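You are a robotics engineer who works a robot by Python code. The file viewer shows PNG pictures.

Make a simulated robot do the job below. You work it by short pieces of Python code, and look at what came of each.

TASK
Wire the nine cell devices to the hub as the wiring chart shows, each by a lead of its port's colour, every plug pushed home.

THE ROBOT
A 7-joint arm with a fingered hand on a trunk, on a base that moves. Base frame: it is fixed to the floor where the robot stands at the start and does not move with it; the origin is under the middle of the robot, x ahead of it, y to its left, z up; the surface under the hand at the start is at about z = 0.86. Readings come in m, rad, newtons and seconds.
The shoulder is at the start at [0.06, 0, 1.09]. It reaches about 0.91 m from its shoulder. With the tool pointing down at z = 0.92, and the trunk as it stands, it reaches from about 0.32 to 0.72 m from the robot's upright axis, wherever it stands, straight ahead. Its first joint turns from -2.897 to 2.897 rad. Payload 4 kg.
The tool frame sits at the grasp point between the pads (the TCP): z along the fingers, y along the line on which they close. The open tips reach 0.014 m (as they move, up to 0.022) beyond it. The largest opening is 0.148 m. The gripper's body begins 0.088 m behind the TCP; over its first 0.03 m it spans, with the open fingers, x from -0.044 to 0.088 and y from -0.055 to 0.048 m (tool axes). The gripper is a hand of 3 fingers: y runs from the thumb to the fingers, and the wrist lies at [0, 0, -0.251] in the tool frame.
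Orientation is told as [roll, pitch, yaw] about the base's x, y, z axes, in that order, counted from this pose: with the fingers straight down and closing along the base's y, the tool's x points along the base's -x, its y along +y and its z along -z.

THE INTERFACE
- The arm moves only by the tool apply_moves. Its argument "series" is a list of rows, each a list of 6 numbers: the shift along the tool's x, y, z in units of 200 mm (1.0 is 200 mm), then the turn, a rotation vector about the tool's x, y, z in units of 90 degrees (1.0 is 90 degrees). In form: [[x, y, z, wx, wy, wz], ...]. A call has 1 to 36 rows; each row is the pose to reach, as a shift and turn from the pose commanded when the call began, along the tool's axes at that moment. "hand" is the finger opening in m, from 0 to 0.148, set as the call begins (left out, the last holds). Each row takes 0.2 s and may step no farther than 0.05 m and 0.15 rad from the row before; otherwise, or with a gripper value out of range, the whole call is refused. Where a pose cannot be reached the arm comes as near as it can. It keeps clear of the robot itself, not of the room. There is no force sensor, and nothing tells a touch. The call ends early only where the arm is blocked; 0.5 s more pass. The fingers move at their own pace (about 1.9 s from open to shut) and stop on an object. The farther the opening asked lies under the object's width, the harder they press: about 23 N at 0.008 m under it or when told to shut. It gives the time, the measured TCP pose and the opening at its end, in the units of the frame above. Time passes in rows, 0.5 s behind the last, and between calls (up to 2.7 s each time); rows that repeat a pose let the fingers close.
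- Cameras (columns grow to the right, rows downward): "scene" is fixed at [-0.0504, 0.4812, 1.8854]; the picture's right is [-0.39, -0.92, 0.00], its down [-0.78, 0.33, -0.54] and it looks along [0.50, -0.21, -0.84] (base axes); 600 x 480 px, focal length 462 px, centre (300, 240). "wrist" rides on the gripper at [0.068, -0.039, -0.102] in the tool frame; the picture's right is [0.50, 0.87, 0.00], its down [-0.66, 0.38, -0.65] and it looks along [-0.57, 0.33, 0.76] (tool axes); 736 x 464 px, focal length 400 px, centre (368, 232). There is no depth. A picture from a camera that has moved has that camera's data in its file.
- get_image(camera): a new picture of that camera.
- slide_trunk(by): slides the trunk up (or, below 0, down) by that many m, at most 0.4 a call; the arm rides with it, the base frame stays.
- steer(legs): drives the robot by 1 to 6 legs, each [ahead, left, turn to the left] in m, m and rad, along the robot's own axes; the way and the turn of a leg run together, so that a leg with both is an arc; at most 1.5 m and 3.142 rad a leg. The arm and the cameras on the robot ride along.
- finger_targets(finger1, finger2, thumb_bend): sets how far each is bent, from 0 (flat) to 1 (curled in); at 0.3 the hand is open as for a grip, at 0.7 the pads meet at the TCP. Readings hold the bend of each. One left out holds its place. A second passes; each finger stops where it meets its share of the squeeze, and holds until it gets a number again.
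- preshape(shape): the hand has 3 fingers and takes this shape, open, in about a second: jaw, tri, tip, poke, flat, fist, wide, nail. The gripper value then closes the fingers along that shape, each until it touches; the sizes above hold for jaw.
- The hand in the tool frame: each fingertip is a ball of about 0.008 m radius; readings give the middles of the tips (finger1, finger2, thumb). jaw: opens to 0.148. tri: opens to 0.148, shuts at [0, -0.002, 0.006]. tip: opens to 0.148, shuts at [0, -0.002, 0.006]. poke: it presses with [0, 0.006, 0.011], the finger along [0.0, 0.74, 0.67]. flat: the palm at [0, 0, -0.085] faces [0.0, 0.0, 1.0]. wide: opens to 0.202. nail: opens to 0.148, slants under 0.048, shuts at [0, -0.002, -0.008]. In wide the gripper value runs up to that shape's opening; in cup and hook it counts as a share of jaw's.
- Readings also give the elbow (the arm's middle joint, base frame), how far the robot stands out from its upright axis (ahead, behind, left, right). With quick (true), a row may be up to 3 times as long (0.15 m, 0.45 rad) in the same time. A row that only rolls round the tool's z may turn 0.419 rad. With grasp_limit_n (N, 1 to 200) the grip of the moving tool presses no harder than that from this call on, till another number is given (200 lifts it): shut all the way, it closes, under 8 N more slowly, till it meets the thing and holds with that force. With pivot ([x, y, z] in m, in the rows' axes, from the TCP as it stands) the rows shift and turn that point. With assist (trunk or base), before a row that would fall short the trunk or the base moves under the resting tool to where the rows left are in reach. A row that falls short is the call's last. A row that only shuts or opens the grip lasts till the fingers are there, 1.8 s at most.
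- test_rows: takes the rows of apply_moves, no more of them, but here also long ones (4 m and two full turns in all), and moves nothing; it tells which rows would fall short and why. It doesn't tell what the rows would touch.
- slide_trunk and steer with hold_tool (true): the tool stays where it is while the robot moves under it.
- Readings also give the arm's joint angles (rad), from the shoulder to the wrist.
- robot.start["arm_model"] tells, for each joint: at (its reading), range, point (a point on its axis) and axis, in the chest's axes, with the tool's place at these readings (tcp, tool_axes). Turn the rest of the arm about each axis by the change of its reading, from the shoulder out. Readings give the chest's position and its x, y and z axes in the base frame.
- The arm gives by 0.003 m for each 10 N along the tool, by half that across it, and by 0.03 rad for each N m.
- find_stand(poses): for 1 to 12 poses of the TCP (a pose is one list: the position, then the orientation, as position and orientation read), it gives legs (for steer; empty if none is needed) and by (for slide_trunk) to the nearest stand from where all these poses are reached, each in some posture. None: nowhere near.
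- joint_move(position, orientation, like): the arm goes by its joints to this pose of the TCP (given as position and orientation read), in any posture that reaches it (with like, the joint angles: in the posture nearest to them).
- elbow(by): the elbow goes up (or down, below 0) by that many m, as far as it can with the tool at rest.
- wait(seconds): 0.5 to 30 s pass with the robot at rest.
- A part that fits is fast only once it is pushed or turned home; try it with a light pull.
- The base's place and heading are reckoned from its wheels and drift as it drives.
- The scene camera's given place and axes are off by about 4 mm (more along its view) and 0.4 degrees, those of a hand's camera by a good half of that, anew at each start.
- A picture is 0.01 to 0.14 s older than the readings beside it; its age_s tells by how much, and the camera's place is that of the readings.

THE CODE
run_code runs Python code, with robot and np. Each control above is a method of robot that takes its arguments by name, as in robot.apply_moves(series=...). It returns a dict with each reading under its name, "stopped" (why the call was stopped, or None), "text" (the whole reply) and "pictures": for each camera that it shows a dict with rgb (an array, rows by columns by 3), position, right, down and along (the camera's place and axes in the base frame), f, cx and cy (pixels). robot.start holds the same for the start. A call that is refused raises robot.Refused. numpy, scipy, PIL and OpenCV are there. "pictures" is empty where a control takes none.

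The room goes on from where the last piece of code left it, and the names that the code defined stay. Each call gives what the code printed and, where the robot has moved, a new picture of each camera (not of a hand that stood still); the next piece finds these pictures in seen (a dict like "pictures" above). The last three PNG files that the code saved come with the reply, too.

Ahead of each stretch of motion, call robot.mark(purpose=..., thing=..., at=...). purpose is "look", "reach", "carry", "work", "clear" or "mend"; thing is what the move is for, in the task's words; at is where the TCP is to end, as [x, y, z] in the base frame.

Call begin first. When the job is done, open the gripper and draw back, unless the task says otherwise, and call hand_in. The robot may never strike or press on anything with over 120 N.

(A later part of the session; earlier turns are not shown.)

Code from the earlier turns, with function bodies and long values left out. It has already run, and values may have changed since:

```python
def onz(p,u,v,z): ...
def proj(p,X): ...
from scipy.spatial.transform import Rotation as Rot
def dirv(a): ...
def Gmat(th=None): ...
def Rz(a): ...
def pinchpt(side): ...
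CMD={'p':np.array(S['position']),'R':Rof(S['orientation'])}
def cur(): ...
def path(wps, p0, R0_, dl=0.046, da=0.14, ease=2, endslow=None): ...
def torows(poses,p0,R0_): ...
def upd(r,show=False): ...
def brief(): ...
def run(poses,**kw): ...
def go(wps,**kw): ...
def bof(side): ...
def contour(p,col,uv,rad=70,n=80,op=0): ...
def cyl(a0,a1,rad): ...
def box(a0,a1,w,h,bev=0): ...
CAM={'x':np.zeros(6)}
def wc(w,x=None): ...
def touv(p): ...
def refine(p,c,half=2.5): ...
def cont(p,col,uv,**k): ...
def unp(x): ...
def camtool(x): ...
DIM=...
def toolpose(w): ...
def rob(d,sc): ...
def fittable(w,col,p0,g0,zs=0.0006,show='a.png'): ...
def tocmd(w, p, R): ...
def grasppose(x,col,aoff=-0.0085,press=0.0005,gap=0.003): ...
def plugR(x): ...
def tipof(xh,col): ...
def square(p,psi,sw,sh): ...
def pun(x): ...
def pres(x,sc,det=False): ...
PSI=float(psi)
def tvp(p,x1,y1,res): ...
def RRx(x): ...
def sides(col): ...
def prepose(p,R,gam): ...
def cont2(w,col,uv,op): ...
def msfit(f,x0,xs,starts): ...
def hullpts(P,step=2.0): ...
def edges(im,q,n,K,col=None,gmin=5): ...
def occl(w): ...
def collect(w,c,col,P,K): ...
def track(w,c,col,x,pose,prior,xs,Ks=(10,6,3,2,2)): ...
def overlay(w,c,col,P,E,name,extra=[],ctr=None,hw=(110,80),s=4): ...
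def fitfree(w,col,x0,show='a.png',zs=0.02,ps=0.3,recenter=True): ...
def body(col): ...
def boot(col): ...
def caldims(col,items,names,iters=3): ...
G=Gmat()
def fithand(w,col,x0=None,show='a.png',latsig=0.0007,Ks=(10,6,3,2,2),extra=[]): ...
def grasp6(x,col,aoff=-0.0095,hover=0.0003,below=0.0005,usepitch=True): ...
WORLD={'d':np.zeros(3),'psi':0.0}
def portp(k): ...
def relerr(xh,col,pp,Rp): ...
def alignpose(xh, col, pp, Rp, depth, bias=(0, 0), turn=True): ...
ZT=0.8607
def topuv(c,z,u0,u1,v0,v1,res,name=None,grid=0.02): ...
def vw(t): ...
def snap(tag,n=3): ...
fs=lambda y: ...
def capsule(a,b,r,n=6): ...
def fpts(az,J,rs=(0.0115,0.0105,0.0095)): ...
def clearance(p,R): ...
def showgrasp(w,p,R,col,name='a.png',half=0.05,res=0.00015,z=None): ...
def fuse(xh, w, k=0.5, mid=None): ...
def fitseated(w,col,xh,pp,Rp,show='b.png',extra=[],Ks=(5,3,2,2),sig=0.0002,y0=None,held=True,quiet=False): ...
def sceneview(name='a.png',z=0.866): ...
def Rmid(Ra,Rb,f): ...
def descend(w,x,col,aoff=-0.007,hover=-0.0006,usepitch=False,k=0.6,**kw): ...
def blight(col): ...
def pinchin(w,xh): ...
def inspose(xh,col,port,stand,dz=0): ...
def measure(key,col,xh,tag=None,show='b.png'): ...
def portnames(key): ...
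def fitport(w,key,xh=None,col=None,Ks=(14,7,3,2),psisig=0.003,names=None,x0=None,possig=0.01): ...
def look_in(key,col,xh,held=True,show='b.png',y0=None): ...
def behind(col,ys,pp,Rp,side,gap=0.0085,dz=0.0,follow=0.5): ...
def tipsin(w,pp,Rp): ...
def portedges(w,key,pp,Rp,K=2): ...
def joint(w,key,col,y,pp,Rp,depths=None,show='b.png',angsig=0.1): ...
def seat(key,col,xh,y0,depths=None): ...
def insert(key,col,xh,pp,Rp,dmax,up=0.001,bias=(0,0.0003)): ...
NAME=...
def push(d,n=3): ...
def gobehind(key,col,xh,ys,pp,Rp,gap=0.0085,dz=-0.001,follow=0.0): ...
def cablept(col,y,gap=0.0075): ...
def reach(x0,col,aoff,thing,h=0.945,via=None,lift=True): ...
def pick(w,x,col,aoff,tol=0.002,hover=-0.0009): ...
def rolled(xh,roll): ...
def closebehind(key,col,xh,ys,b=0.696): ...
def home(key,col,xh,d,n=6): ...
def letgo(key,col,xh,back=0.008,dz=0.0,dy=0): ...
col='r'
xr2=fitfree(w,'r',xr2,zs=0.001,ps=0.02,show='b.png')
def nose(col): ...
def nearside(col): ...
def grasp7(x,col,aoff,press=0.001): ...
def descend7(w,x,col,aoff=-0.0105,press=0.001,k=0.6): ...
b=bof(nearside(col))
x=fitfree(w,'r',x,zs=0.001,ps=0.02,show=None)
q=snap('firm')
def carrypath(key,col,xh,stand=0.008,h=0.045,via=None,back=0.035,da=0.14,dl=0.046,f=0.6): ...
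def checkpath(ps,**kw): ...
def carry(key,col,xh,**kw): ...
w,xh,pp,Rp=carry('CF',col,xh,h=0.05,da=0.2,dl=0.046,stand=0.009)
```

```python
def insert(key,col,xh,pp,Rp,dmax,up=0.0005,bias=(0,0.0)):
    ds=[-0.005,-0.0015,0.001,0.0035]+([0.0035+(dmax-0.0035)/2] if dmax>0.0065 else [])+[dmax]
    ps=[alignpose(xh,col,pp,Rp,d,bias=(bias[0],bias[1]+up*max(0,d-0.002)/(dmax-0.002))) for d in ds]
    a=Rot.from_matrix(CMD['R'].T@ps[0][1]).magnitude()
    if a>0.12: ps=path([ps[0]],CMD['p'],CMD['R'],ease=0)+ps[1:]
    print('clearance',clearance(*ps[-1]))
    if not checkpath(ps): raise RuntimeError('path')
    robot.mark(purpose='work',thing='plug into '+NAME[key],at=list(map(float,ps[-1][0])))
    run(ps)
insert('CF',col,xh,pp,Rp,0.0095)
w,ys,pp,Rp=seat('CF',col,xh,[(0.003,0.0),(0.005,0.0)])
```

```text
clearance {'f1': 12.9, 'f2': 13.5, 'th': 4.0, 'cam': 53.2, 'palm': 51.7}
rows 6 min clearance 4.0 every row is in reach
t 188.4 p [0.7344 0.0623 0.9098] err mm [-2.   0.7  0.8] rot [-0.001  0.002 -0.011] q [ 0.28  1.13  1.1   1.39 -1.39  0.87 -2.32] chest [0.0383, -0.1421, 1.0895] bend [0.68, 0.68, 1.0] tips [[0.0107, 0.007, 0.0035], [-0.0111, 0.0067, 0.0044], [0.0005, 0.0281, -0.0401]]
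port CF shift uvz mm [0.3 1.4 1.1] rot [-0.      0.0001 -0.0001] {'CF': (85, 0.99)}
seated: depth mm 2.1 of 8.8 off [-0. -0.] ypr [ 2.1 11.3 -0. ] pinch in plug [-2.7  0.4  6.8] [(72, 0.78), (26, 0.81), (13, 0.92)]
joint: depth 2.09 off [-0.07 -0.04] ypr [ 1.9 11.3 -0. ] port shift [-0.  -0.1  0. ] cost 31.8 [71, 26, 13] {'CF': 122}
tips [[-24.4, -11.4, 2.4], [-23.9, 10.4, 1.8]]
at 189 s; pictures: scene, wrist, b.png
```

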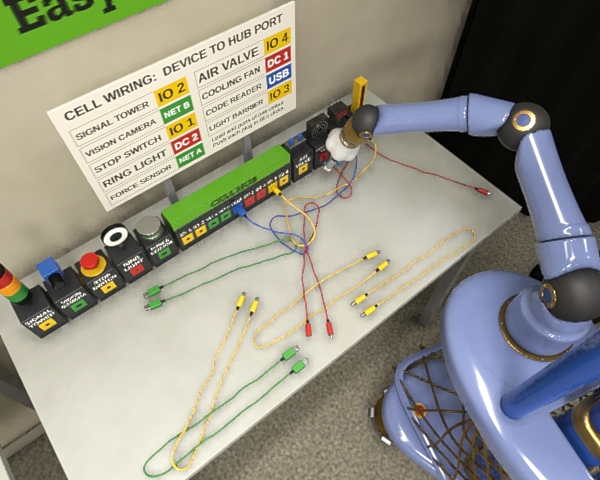

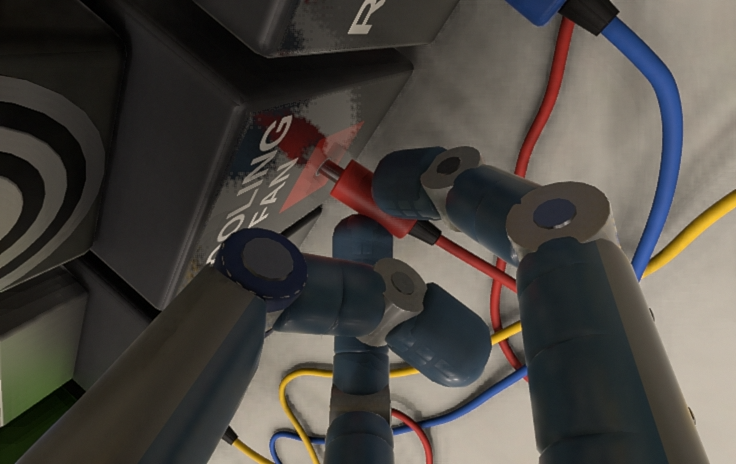

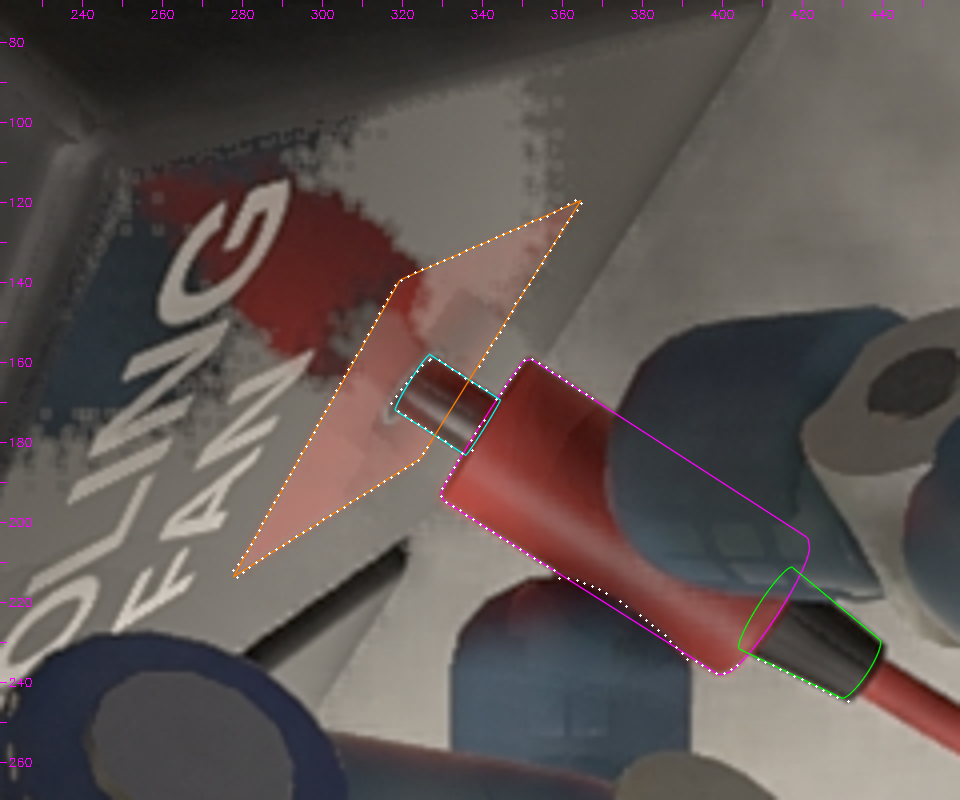

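```python
im=topuv(wc(w),ZT+0.002,0.60,0.76,-0.22,-0.05,0.0002,'a.png',0.02)
sc=sceneview('c.png')
```

```text
at 189 s; pictures: a.png, c.png
```

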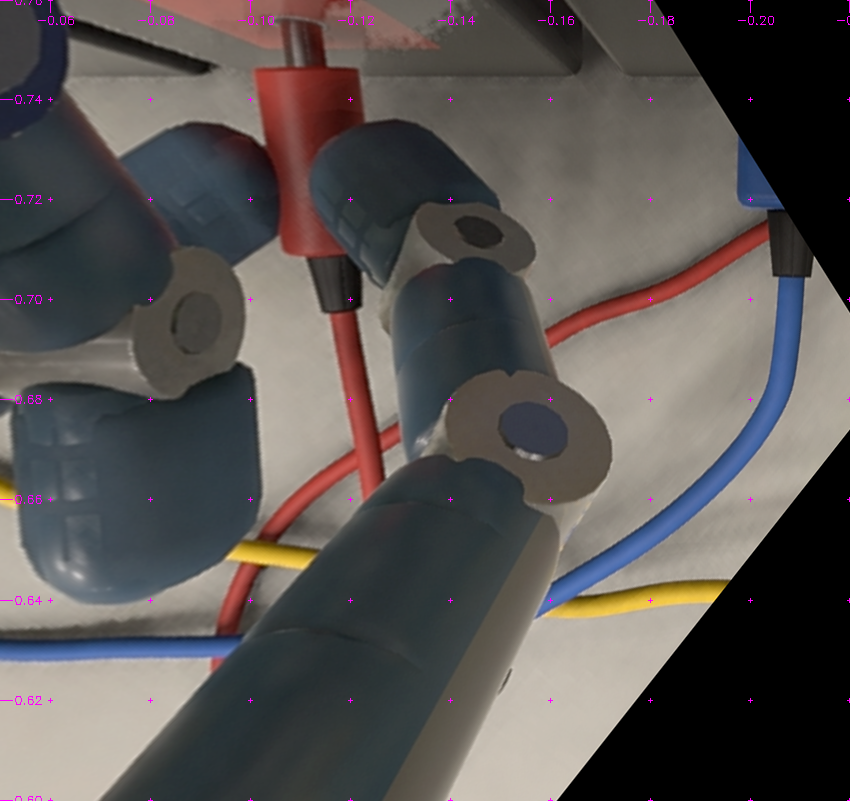

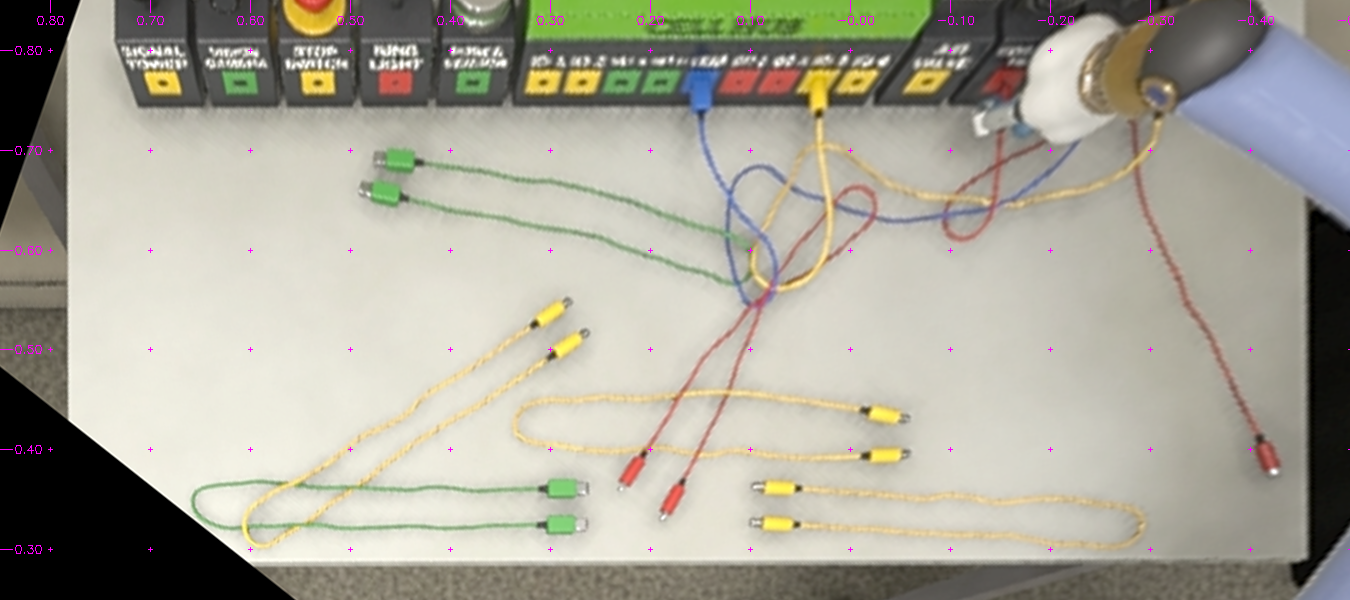

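```python
Rs=CMD['R']@Rp;p0_=CMD['p'].copy()
ds=[(-0.007,0,0.0),(-0.012,0.008,-0.010),(-0.013,0.018,-0.022),(-0.013,0.021,-0.0275)]
ps=[(p0_+Rs@np.array(d),CMD['R']) for d in ds]
robot.mark(purpose='mend',thing='red plug, set down for a better grip',at=list(map(float,ps[-1][0])))
if checkpath(ps):
    run(ps);q=snap('down');xq=fithand(q,col,np.r_[G@np.array([0,0,-0.0125]),0,0.15,0],latsig=0.003)
```

```text
rows 4 min clearance 11.0 every row is in reach
t 189.7 p [0.7171 0.0797 0.8801] err mm [-1.2  1.3 -1.4] rot [ 0.    -0.001 -0.   ] q [ 0.25  1.14  1.05  1.46 -1.46  0.82 -2.21] chest [0.0387, -0.142, 1.0895] bend [0.69, 0.69, 1.0] tips [[0.0112, 0.0066, 0.0038], [-0.011, 0.0062, 0.0041], [0.0005, 0.0281, -0.0401]]
hand: centre(G) mm [  1.8  -1.2 -11.1] ypr [ 2.3  5.3 -0. ] pinch in plug mm [-4.9  1.3  5. ] half gap 11.1 tip(G) [24.3 -0.3 -9. ] [(79, 0.78), (27, 0.93), (17, 1.0)]
at 190 s; pictures: scene, wrist, a.png
```

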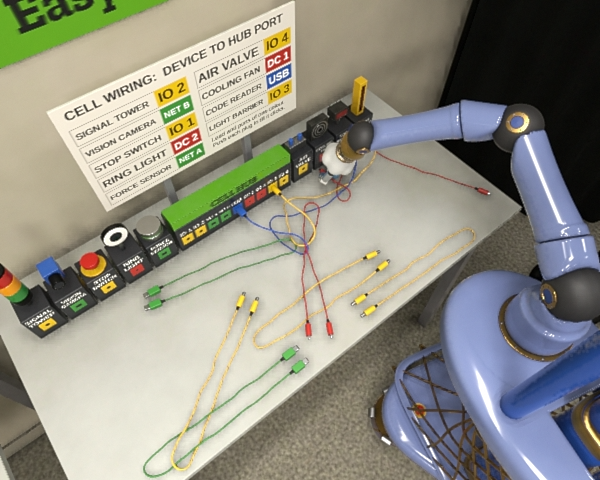

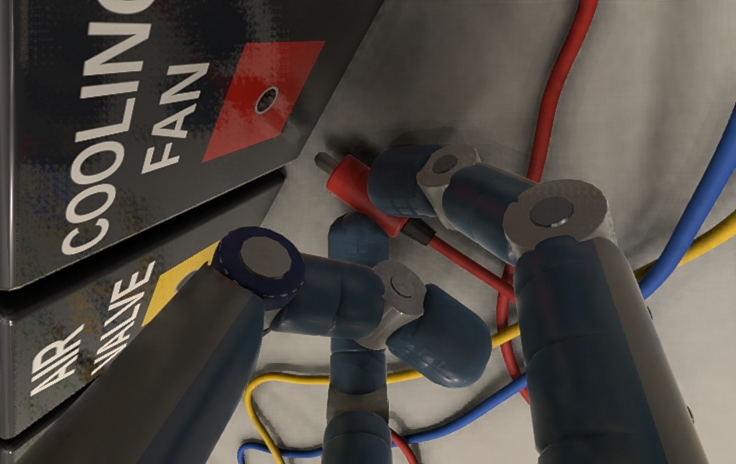

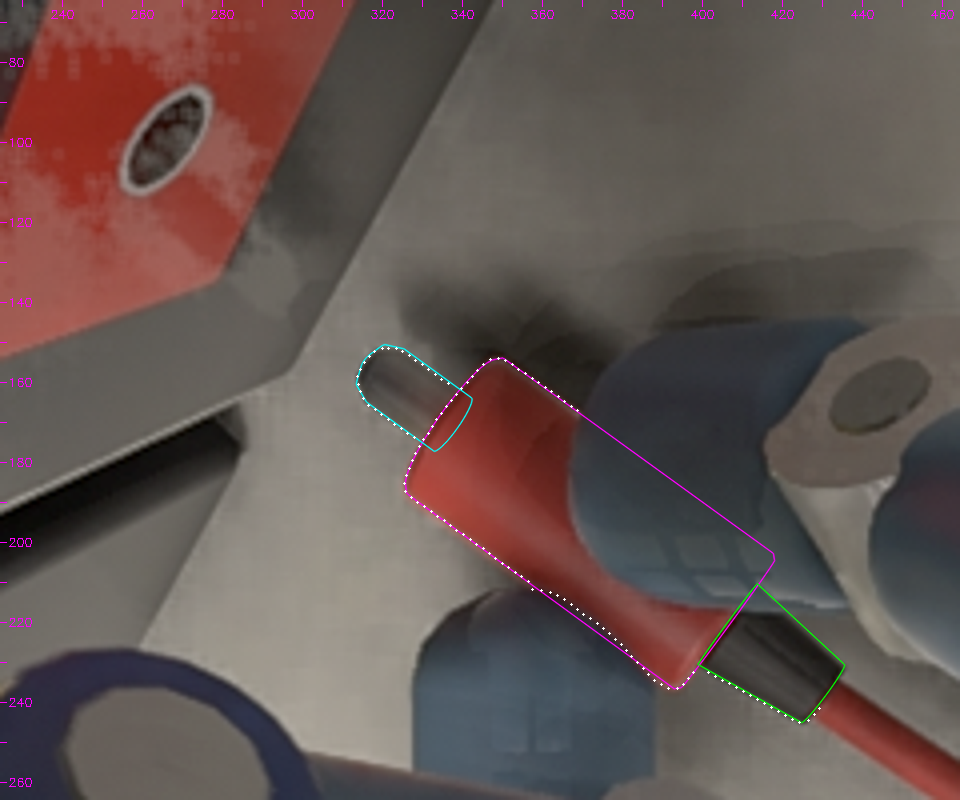

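```python
upd(robot.finger_targets(finger1=0.645,finger2=0.645));brief();w=snap('laid')
tp,tR=toolpose(w);c0=tp+tR@xq[:3]
x=fitfree(w,col,np.r_[c0[:2],ZT+0.00675,PSI+xq[3],0,0],zs=0.001,ps=0.03);print(touv(x[:3]))
im=topuv(wc(w),ZT+0.002,0.64,0.76,-0.17,-0.05,0.00015,'b.png',0.02)
```

```text
t 191.4 p [0.7172 0.0795 0.8801] err mm [-1.1  1.1 -1.4] rot [ 0.    -0.001 -0.   ] q [ 0.25  1.14  1.05  1.46 -1.46  0.82 -2.21] chest [0.0387, -0.142, 1.0895] bend [0.64, 0.64, 1.0] tips [[0.0167, 0.0094, 0.0057], [-0.0171, 0.011, 0.005], [0.0005, 0.0281, -0.0401]]
plug r [0.7174 0.079  0.8682] above rest mm 0.8 yaw 0.407 pitch,roll deg [-0.4  0. ] [(84, 0.77), (19, 0.68), (29, 0.1)]
[ 0.713  -0.112   0.8682]
at 191 s; pictures: scene, wrist, a.png, b.png
```

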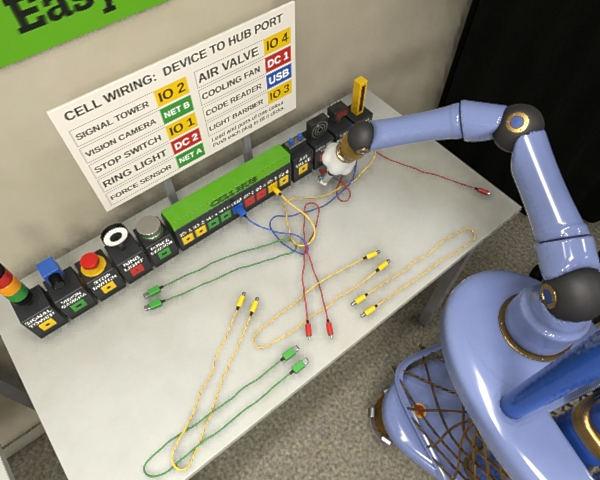

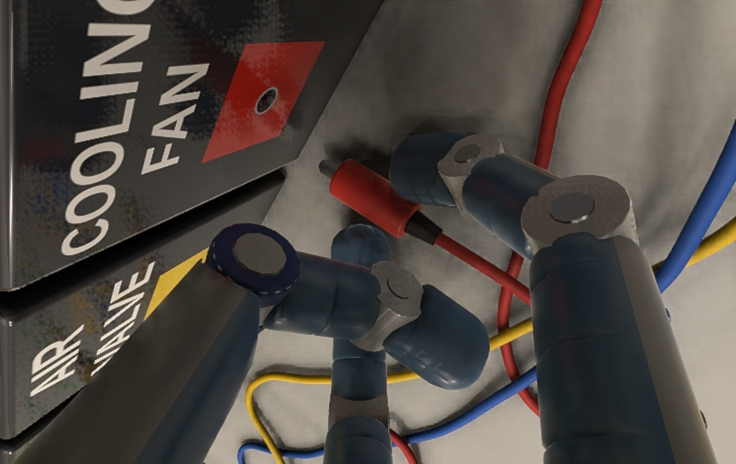

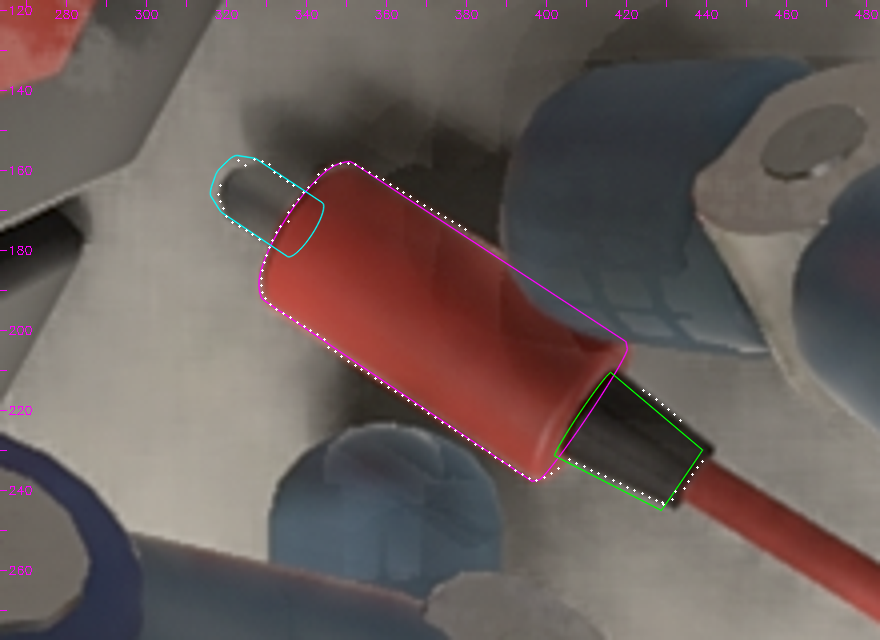

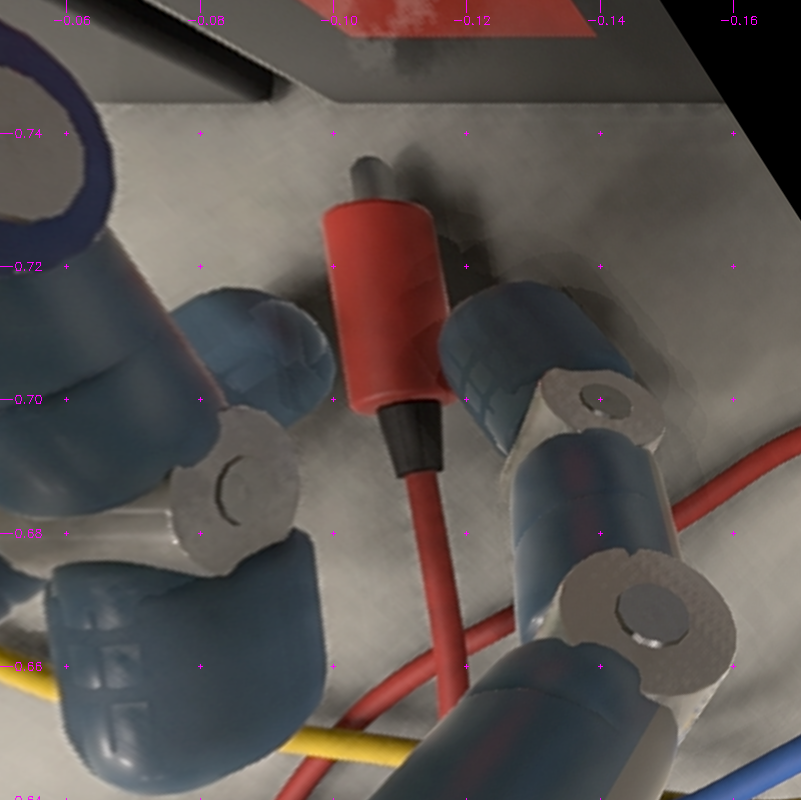

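```python
x=fitfree(w,col,np.r_[x[:2],x[2]+0.001,x[3],-0.1,0],zs=0.005,ps=0.5,recenter=False);print(touv(x[:3]))
bt=x[:3]-RRx(x)[:,0]*0.0215;print('boot pinch point',touv(bt),(bt[2]-ZT)*1e3)
```

```text
plug r [0.7172 0.0772 0.8708] above rest mm 3.3 yaw 0.482 pitch,roll deg [-6.6  0. ] [(84, 0.95), (21, 0.9), (33, 0.55)]
[ 0.7124 -0.1137  0.8708]
boot pinch point [ 0.6915 -0.1183  0.8732] 12.542738359756944
at 191 s; pictures: a.png
```

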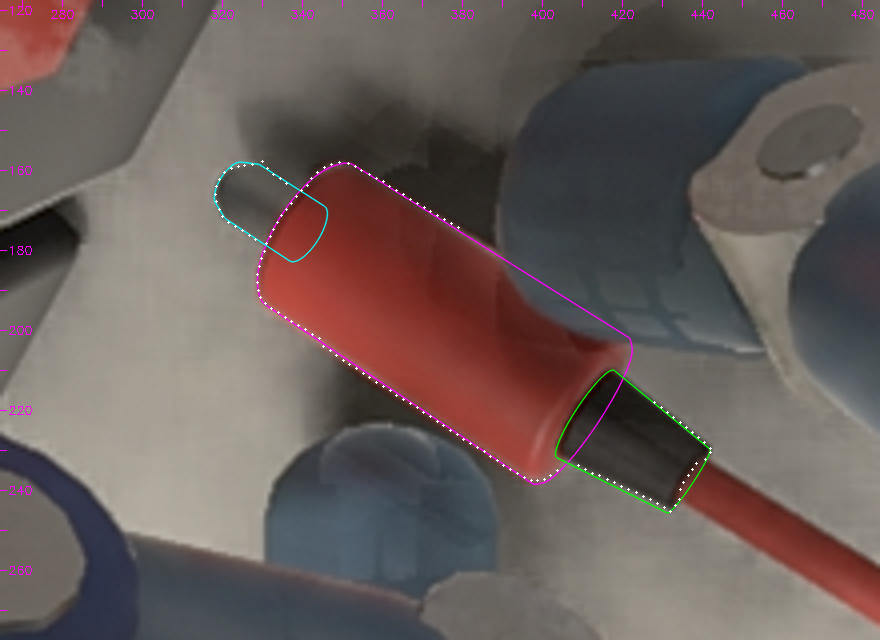

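```python
gam=0.40;R=Rz(gam)@Gmat().T
tgt=bt-0.0008*dirv(gam)+0.001*dirv(gam+np.pi/2);tgt[2]=ZT+0.0098
p=tgt-R@pinchpt(0.0103);print(p,(p-CMD['p'])*1e3)
robot.mark(purpose='mend',thing='red plug, taken behind its body',at=list(map(float,p)))
p0_=CMD['p'].copy();p+=np.array([0.0005,-0.0005,0.0007])
run([((p0_+p)/2+[0,0,0.002],Rmid(CMD['R'],R,0.5)),(p+[0,0,0.001],R),(p,R)])
w=snap('laid');x=fitfree(w,col,x,zs=0.005,ps=0.5,recenter=False)
tp,tR=toolpose(w);print('pinch would be',(RRx(x).T@(tp+tR@pinchpt(0.0103)-x[:3])*1e3).round(1))
```

```text
[0.6992 0.0688 0.8787] [-19.1186  -9.5967  -2.8244]
t 192.5 p [0.6983 0.0691 0.8791] err mm [-1.4  0.8 -0.3] rot [-0.    -0.005  0.   ] q [ 0.34  1.11  1.07  1.61 -1.54  0.73 -2.23] chest [0.0387, -0.1421, 1.0903] bend [0.64, 0.64, 1.0] tips [[0.0167, 0.0092, 0.0059], [-0.0171, 0.011, 0.005], [0.0001, 0.0281, -0.0379]]
plug r [0.7182 0.0759 0.8683] above rest mm 0.9 yaw 0.252 pitch,roll deg [-16.   0.] [(43, 0.4), (16, 0.62), (18, 0.33)]
pinch would be [-23.1  -2.9  -3.2]
at 193 s; pictures: scene, wrist, a.png
```

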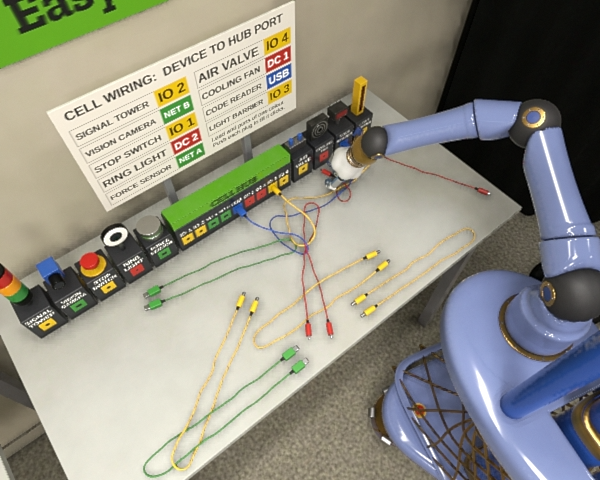

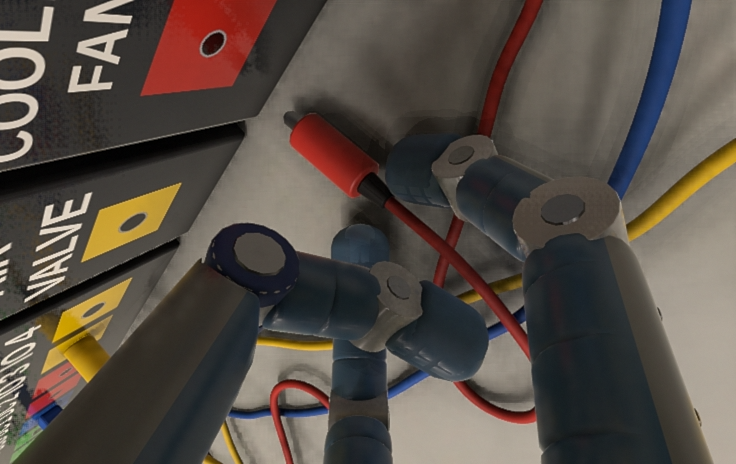

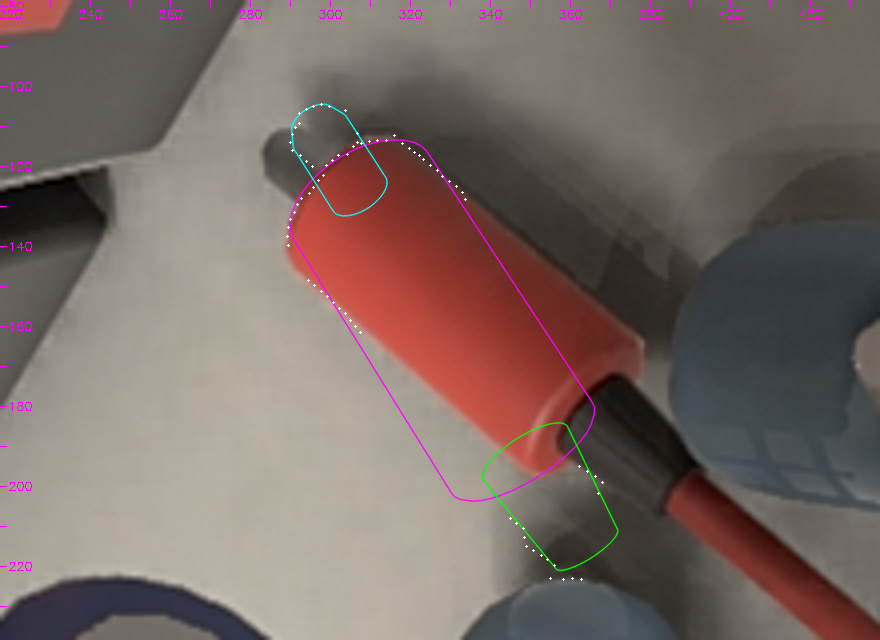

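```python
x=fitfree(w,col,np.r_[0.7172,0.0772,0.8695,0.5,-0.12,0],zs=0.003,ps=0.5,recenter=True)
tp,tR=toolpose(w);print('pinch would be',(RRx(x).T@(tp+tR@pinchpt(0.0103)-x[:3])*1e3).round(1))
```

```text
plug r [0.7181 0.0716 0.8705] above rest mm 3.0 yaw 0.489 pitch,roll deg [-7.9 -0. ] [(114, 0.96), (18, 0.83), (16, 0.69)]
pinch would be [-21.    6.3  -1.7]
at 193 s; pictures: a.png
```

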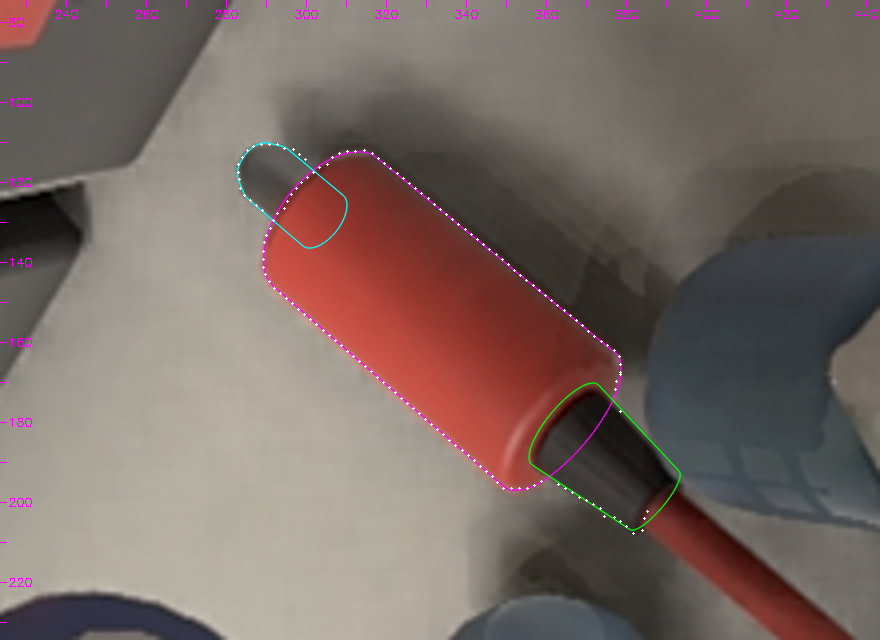

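```python
upd(robot.finger_targets(finger1=0.682,finger2=0.682));brief();q=snap('light')
xg=np.r_[pinchpt(0.0103)+G@np.array([0.021,0,-0.001]),0,-0.13,0]
def fitboot(q,col,xg,show='a.png',lat=0.002):
    best=None
    ct=camtool(CAM['x']);T=np.array(q['r']['fingertips']);mid=(T[0]+T[1])/2
    pose=lambda x:(lambda m:m@plugR(x).T+x[:3])
    def prior(x):
        rel=plugR(x).T@(mid-x[:3]);return np.r_[rel[1]/lat*2,x[3]/0.15,x[5]/(0.01 if col in'yr' else 0.1)*2]
    for dy in(0,-0.12,0.12):
      for dp in(0,-0.15,0.15):
        x=xg.copy();x[3]+=dy;x[4]+=dp;piv=xg[:3]-plugR(xg)[:,0]*0.021;x[:3]=piv+plugR(x)[:,0]*0.021
        try: x,E,st=track(q,ct,col,x,pose,prior,[.001]*3+[.05]*3,(10,6,3,2,2))
        except Exception: continue
        sc=sum(s_[0]*s_[1]**2 for s_ in st if s_)
        if best is None or sc>best[0]: best=(sc,x)
    return fithand(q,col,best[1],latsig=lat,Ks=(2,2),show=show)
xh=fitboot(q,col,xg)
```

```text
t 194.0 p [0.6983 0.0692 0.8788] err mm [-1.4  0.9 -0.6] rot [-0.001 -0.003  0.   ] q [ 0.34  1.11  1.07  1.61 -1.53  0.73 -2.23] chest [0.0387, -0.142, 1.0903] bend [0.66, 0.69, 1.0] tips [[0.0138, 0.0081, 0.0045], [-0.0081, 0.0071, 0.0055], [-0.0002, 0.0284, -0.0411]]
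hand: centre(G) mm [20.8 -0.5 -8. ] ypr [ 6.  -9.4 -0. ] pinch in plug mm [-24.6   0.3  -4.2] half gap 10.9 tip(G) [ 43.    1.8 -11.7] [(108, 0.94), (16, 0.5), (18, 0.61)]
at 194 s; pictures: scene, wrist, a.png
```

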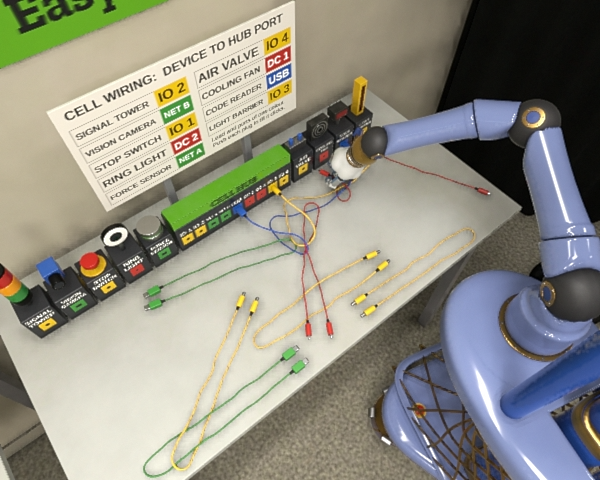

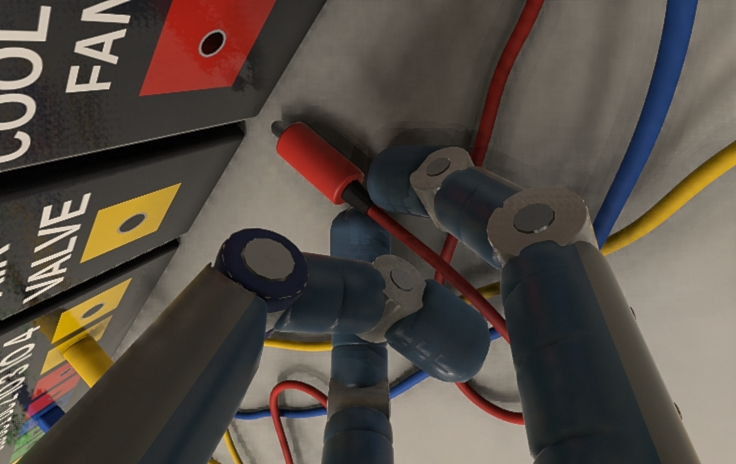

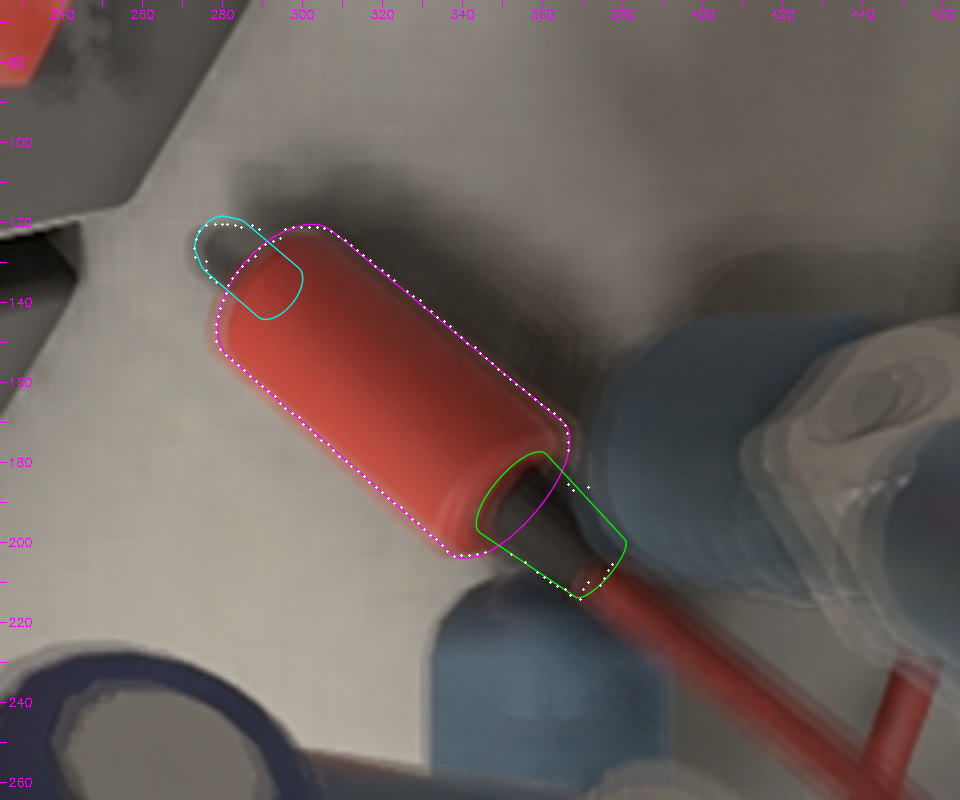

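```python
upd(robot.finger_targets(finger1=0.85,finger2=0.85));brief();q=snap('firm')
xg=xh.copy();xg[:3]+=G@np.array([0.001,0,0.002])
xh=fitboot(q,col,xg)
```

```text
t 195.7 p [0.6983 0.0692 0.8788] err mm [-1.4  0.9 -0.6] rot [-0.001 -0.003  0.   ] q [ 0.34  1.11  1.07  1.61 -1.53  0.73 -2.23] chest [0.0387, -0.142, 1.0903] bend [0.72, 0.74, 1.0] tips [[0.0053, 0.0012, 0.0031], [-0.0022, -0.0012, -0.0002], [-0.0002, 0.0284, -0.0411]]
hand: centre(G) mm [25.5 -2.8 -4. ] ypr [ -1.5 -31.8   0. ] pinch in plug mm [-22.5   0.6 -10.8] half gap 3.8 tip(G) [ 44.7  -3.3 -15.9] [(4, 1.0), (3, 0.33), (3, 1.0)]
at 196 s; pictures: scene, wrist, a.png
```

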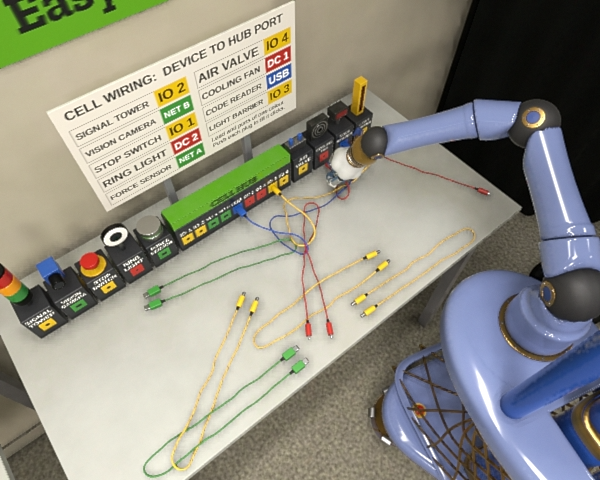

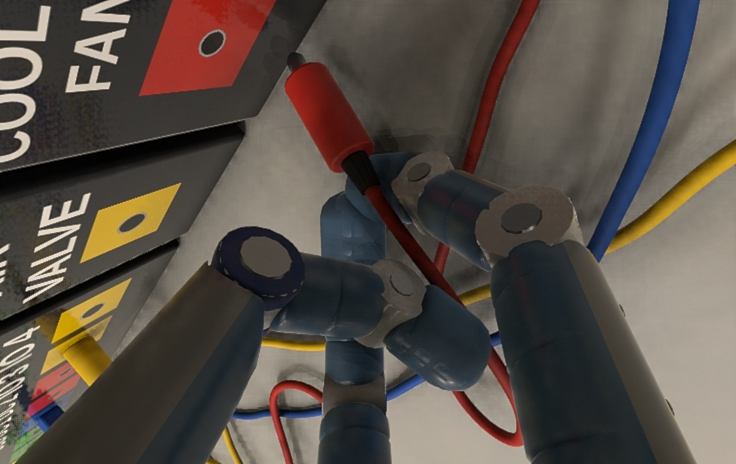

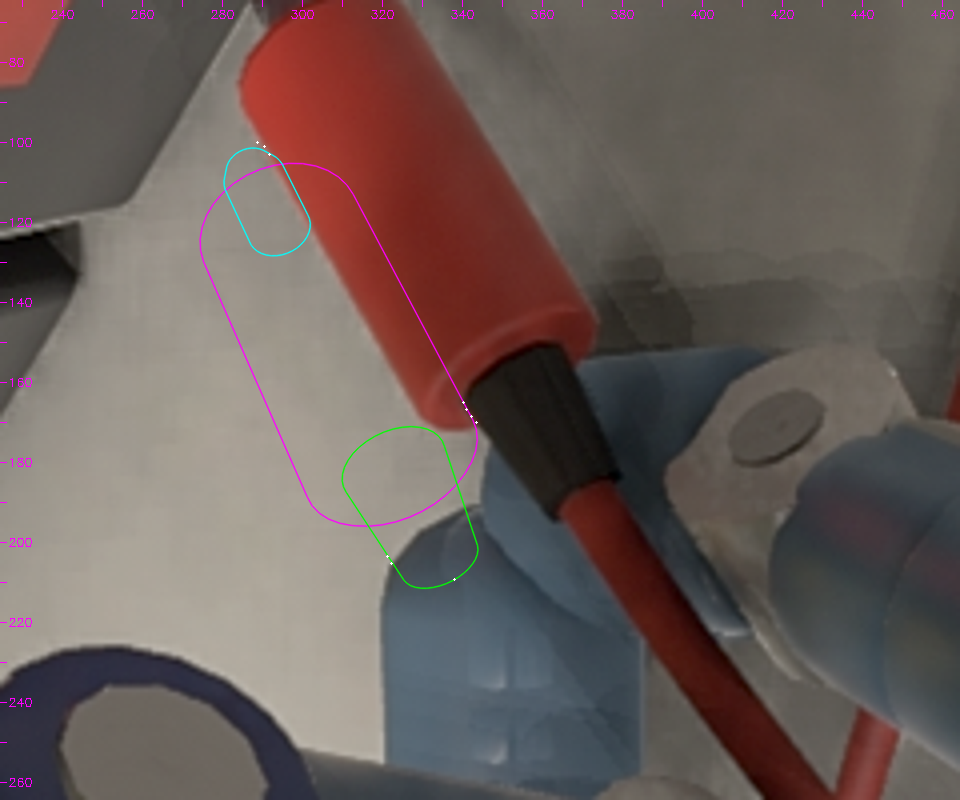

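```python
upd(robot.finger_targets(finger1=0.655,finger2=0.655));brief();w=snap('laid')
def fitrest(w,col,x0,show='a.png'):
    # plug resting with its front edge (or flat) on the table
    best=None;c=wc(w);H=DIM[col]['H']/2;Lh=DIM[col]['L']/2
    pose=lambda x:(lambda m:m@RRx(x).T+x[:3])
    pri=lambda x:np.r_[(x[2]-ZT-H-Lh*abs(np.sin(x[4])))/0.0005*3,x[4]/0.3*3,x[5]/(0.01 if col in 'yr' else 0.1)*3]
    for dy in(0,-0.15,0.15):
        for pt in(0,-0.13):
            x=np.r_[x0[:2],ZT+H-Lh*pt,x0[3]+dy,pt,0]
            try:
                op=int(np.clip(0.0058*400/np.linalg.norm(x[:3]-c['position']),5,19))//2*2+1
                ct=contour(w,col,proj(c,x[:3]+0.004*dirv(x[3])),op=op,n=120,rad=100);cc=ct.mean(0);x[:3]=onz(c,cc[0],cc[1],x[2])
                x,E,st=track(w,c,col,x,pose,pri,[.001]*3+[.05]*3,Ks=(10,6,3,2,2))
            except Exception as e: continue
            sc=sum(s_[0]*s_[1]**2 for s_ in st if s_)
            if best is None or sc>best[0]: best=(sc,x,E,st)
    _,x,E,st=best
    print('plug',col,x[:3],touv(x[:3]),'yaw %.3f'%x[3],'pitch,roll deg',np.degrees(x[4:]).round(1),st)
    if show: overlay(w,c,col,pose(x),E,show)
    return x
x=fitrest(w,col,np.r_[0.7185,0.073,0.8695,0.4,-0.12,0])
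tp,tR=toolpose(w);print('pinch would be',(RRx(x).T@(tp+tR@pinchpt(0.0103)-x[:3])*1e3).round(1))
```

```text
t 196.7 p [0.6983 0.0692 0.8788] err mm [-1.4  0.9 -0.6] rot [ 0.001 -0.002  0.   ] q [ 0.34  1.11  1.07  1.61 -1.53  0.73 -2.23] chest [0.0387, -0.142, 1.0903] bend [0.65, 0.65, 1.0] tips [[0.0153, 0.009, 0.0059], [-0.014, 0.0083, 0.0061], [0.0004, 0.0277, -0.0418]]
plug r [0.7254 0.0457 0.8732] [ 0.712  -0.1463  0.8732] yaw 0.009 pitch,roll deg [-23.2   0. ] [(134, 0.97), (17, 0.88), (4, 0.75)]
pinch would be [-25.4  22.3 -13.2]
at 197 s; pictures: scene, wrist, a.png
```

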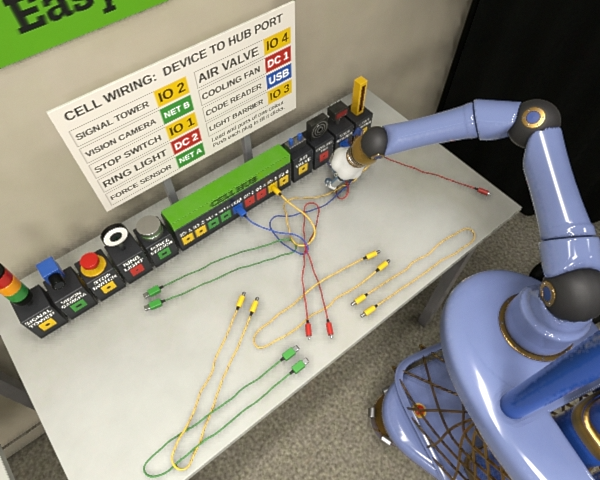

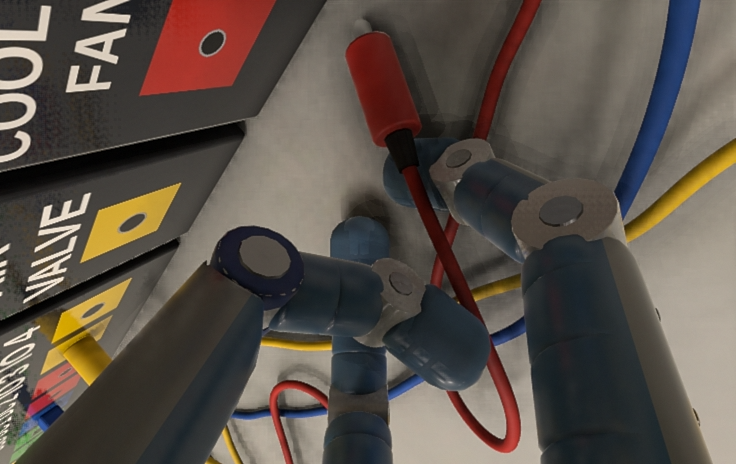

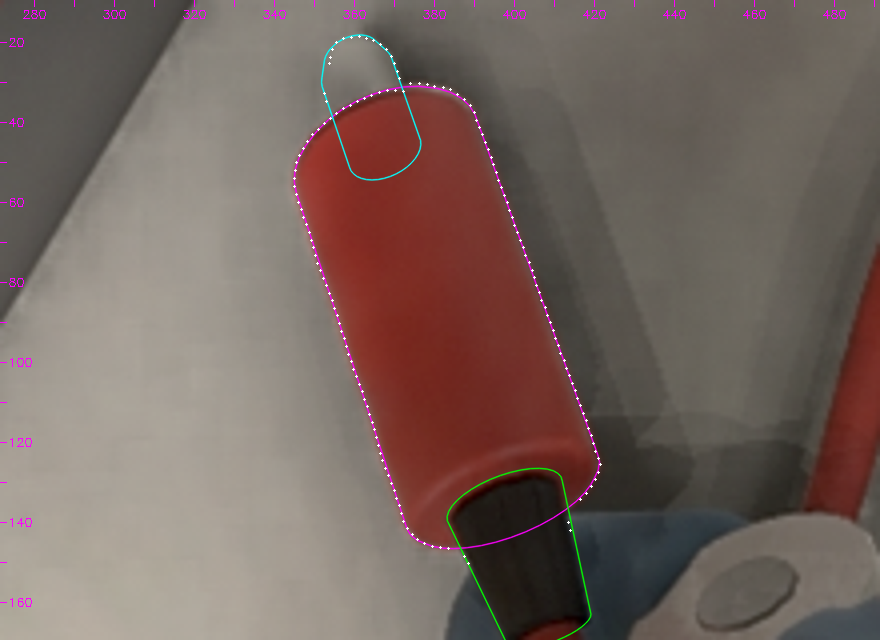

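```python
V=dirv(PSI+np.pi/2);U=dirv(PSI)
R=Rz(0.27)@Gmat().T;p0_=CMD['p'].copy();p=p0_-0.028*V+[0,0,0.005]-0.002*U
robot.mark(purpose='mend',thing='red plug, taken behind its body',at=list(map(float,p)))
run([(p0_+(p-p0_)*f+[0,0,h],Rmid(CMD['R'],R,f)) for f,h in((0.25,0.002),(0.65,0.001),(1,0))])
w=snap('laid');x=fitrest(w,col,np.r_[0.7254,0.042,0.8695,0.2,-0.12,0])
tp,tR=toolpose(w);print('pinch would be',(RRx(x).T@(tp+tR@pinchpt(0.0103)-x[:3])*1e3).round(1))
```

```text
t 197.7 p [0.7051 0.0423 0.8843] err mm [ 0.   1.6 -0.1] rot [ 0.003 -0.001 -0.001] q [ 0.36  1.07  1.04  1.62 -1.54  0.74 -2.1 ] chest [0.0387, -0.142, 1.0903] bend [0.65, 0.65, 0.99] tips [[0.0153, 0.009, 0.0059], [-0.014, 0.0083, 0.0061], [0.0001, 0.0277, -0.0384]]
plug r [0.7281 0.015  0.8745] [ 0.7065 -0.1766  0.8745] yaw -0.702 pitch,roll deg [30.3  0. ] [(97, 0.78), (10, 0.5), (5, 1.0)]
pinch would be [-30.5   2.3  20.3]
at 198 s; pictures: scene, wrist, a.png
```

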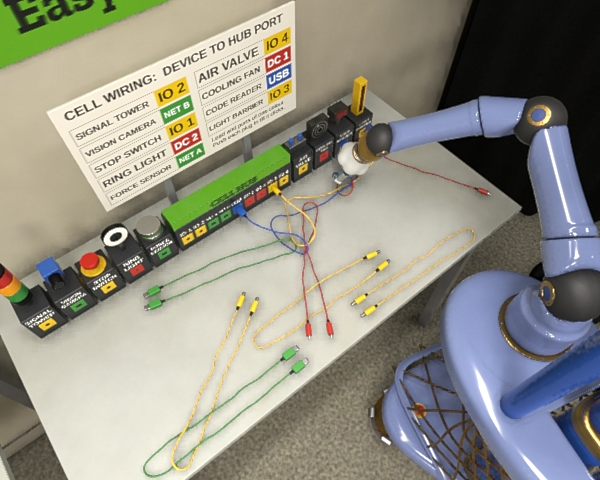

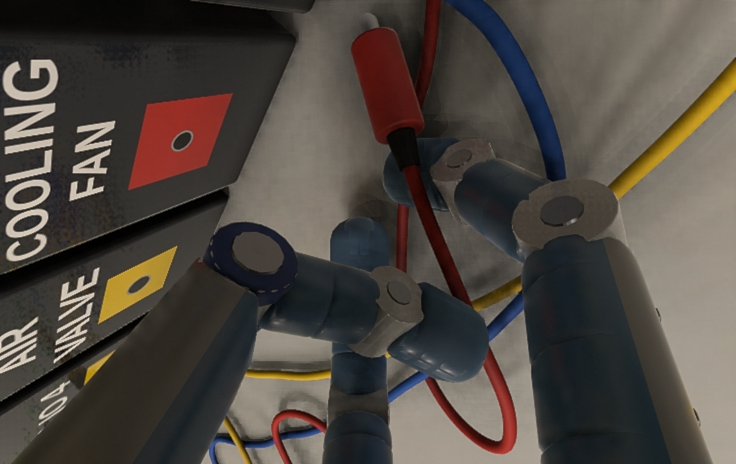

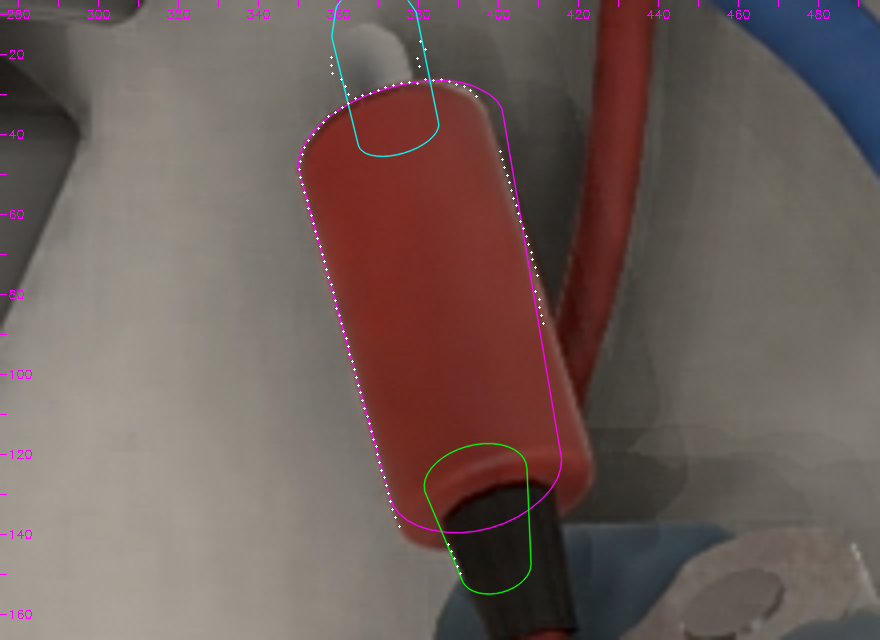

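```python
p0_=CMD['p'].copy();p=p0_+0.05*V+[0,0,0.0065]-0.002*U
go([(p,CMD['R'])],dl=0.025,ease=1)
upd(robot.finger_targets(finger1=0.46));brief()
w=snap('laid')
```

```text
t 198.9 p [0.69   0.0889 0.8915] err mm [-0.   0.5  0.6] rot [-0.    -0.003 -0.004] q [ 0.26  1.07  1.05  1.61 -1.56  0.79 -2.01] chest [0.0387, -0.1422, 1.0903] bend [0.65, 0.65, 1.0] tips [[0.0153, 0.009, 0.0059], [-0.014, 0.0083, 0.0061], [0.0001, 0.0277, -0.0384]]
t 200.1 p [0.69   0.0891 0.8916] err mm [-0.   0.7  0.7] rot [0.002 0.    0.   ] q [ 0.26  1.07  1.05  1.61 -1.56  0.79 -2.01] chest [0.0387, -0.142, 1.0903] bend [0.47, 0.65, 1.0] tips [[0.0454, 0.0259, 0.0061], [-0.014, 0.0083, 0.0061], [0.0001, 0.0277, -0.0384]]
at 201 s; pictures: scene, wrist
```

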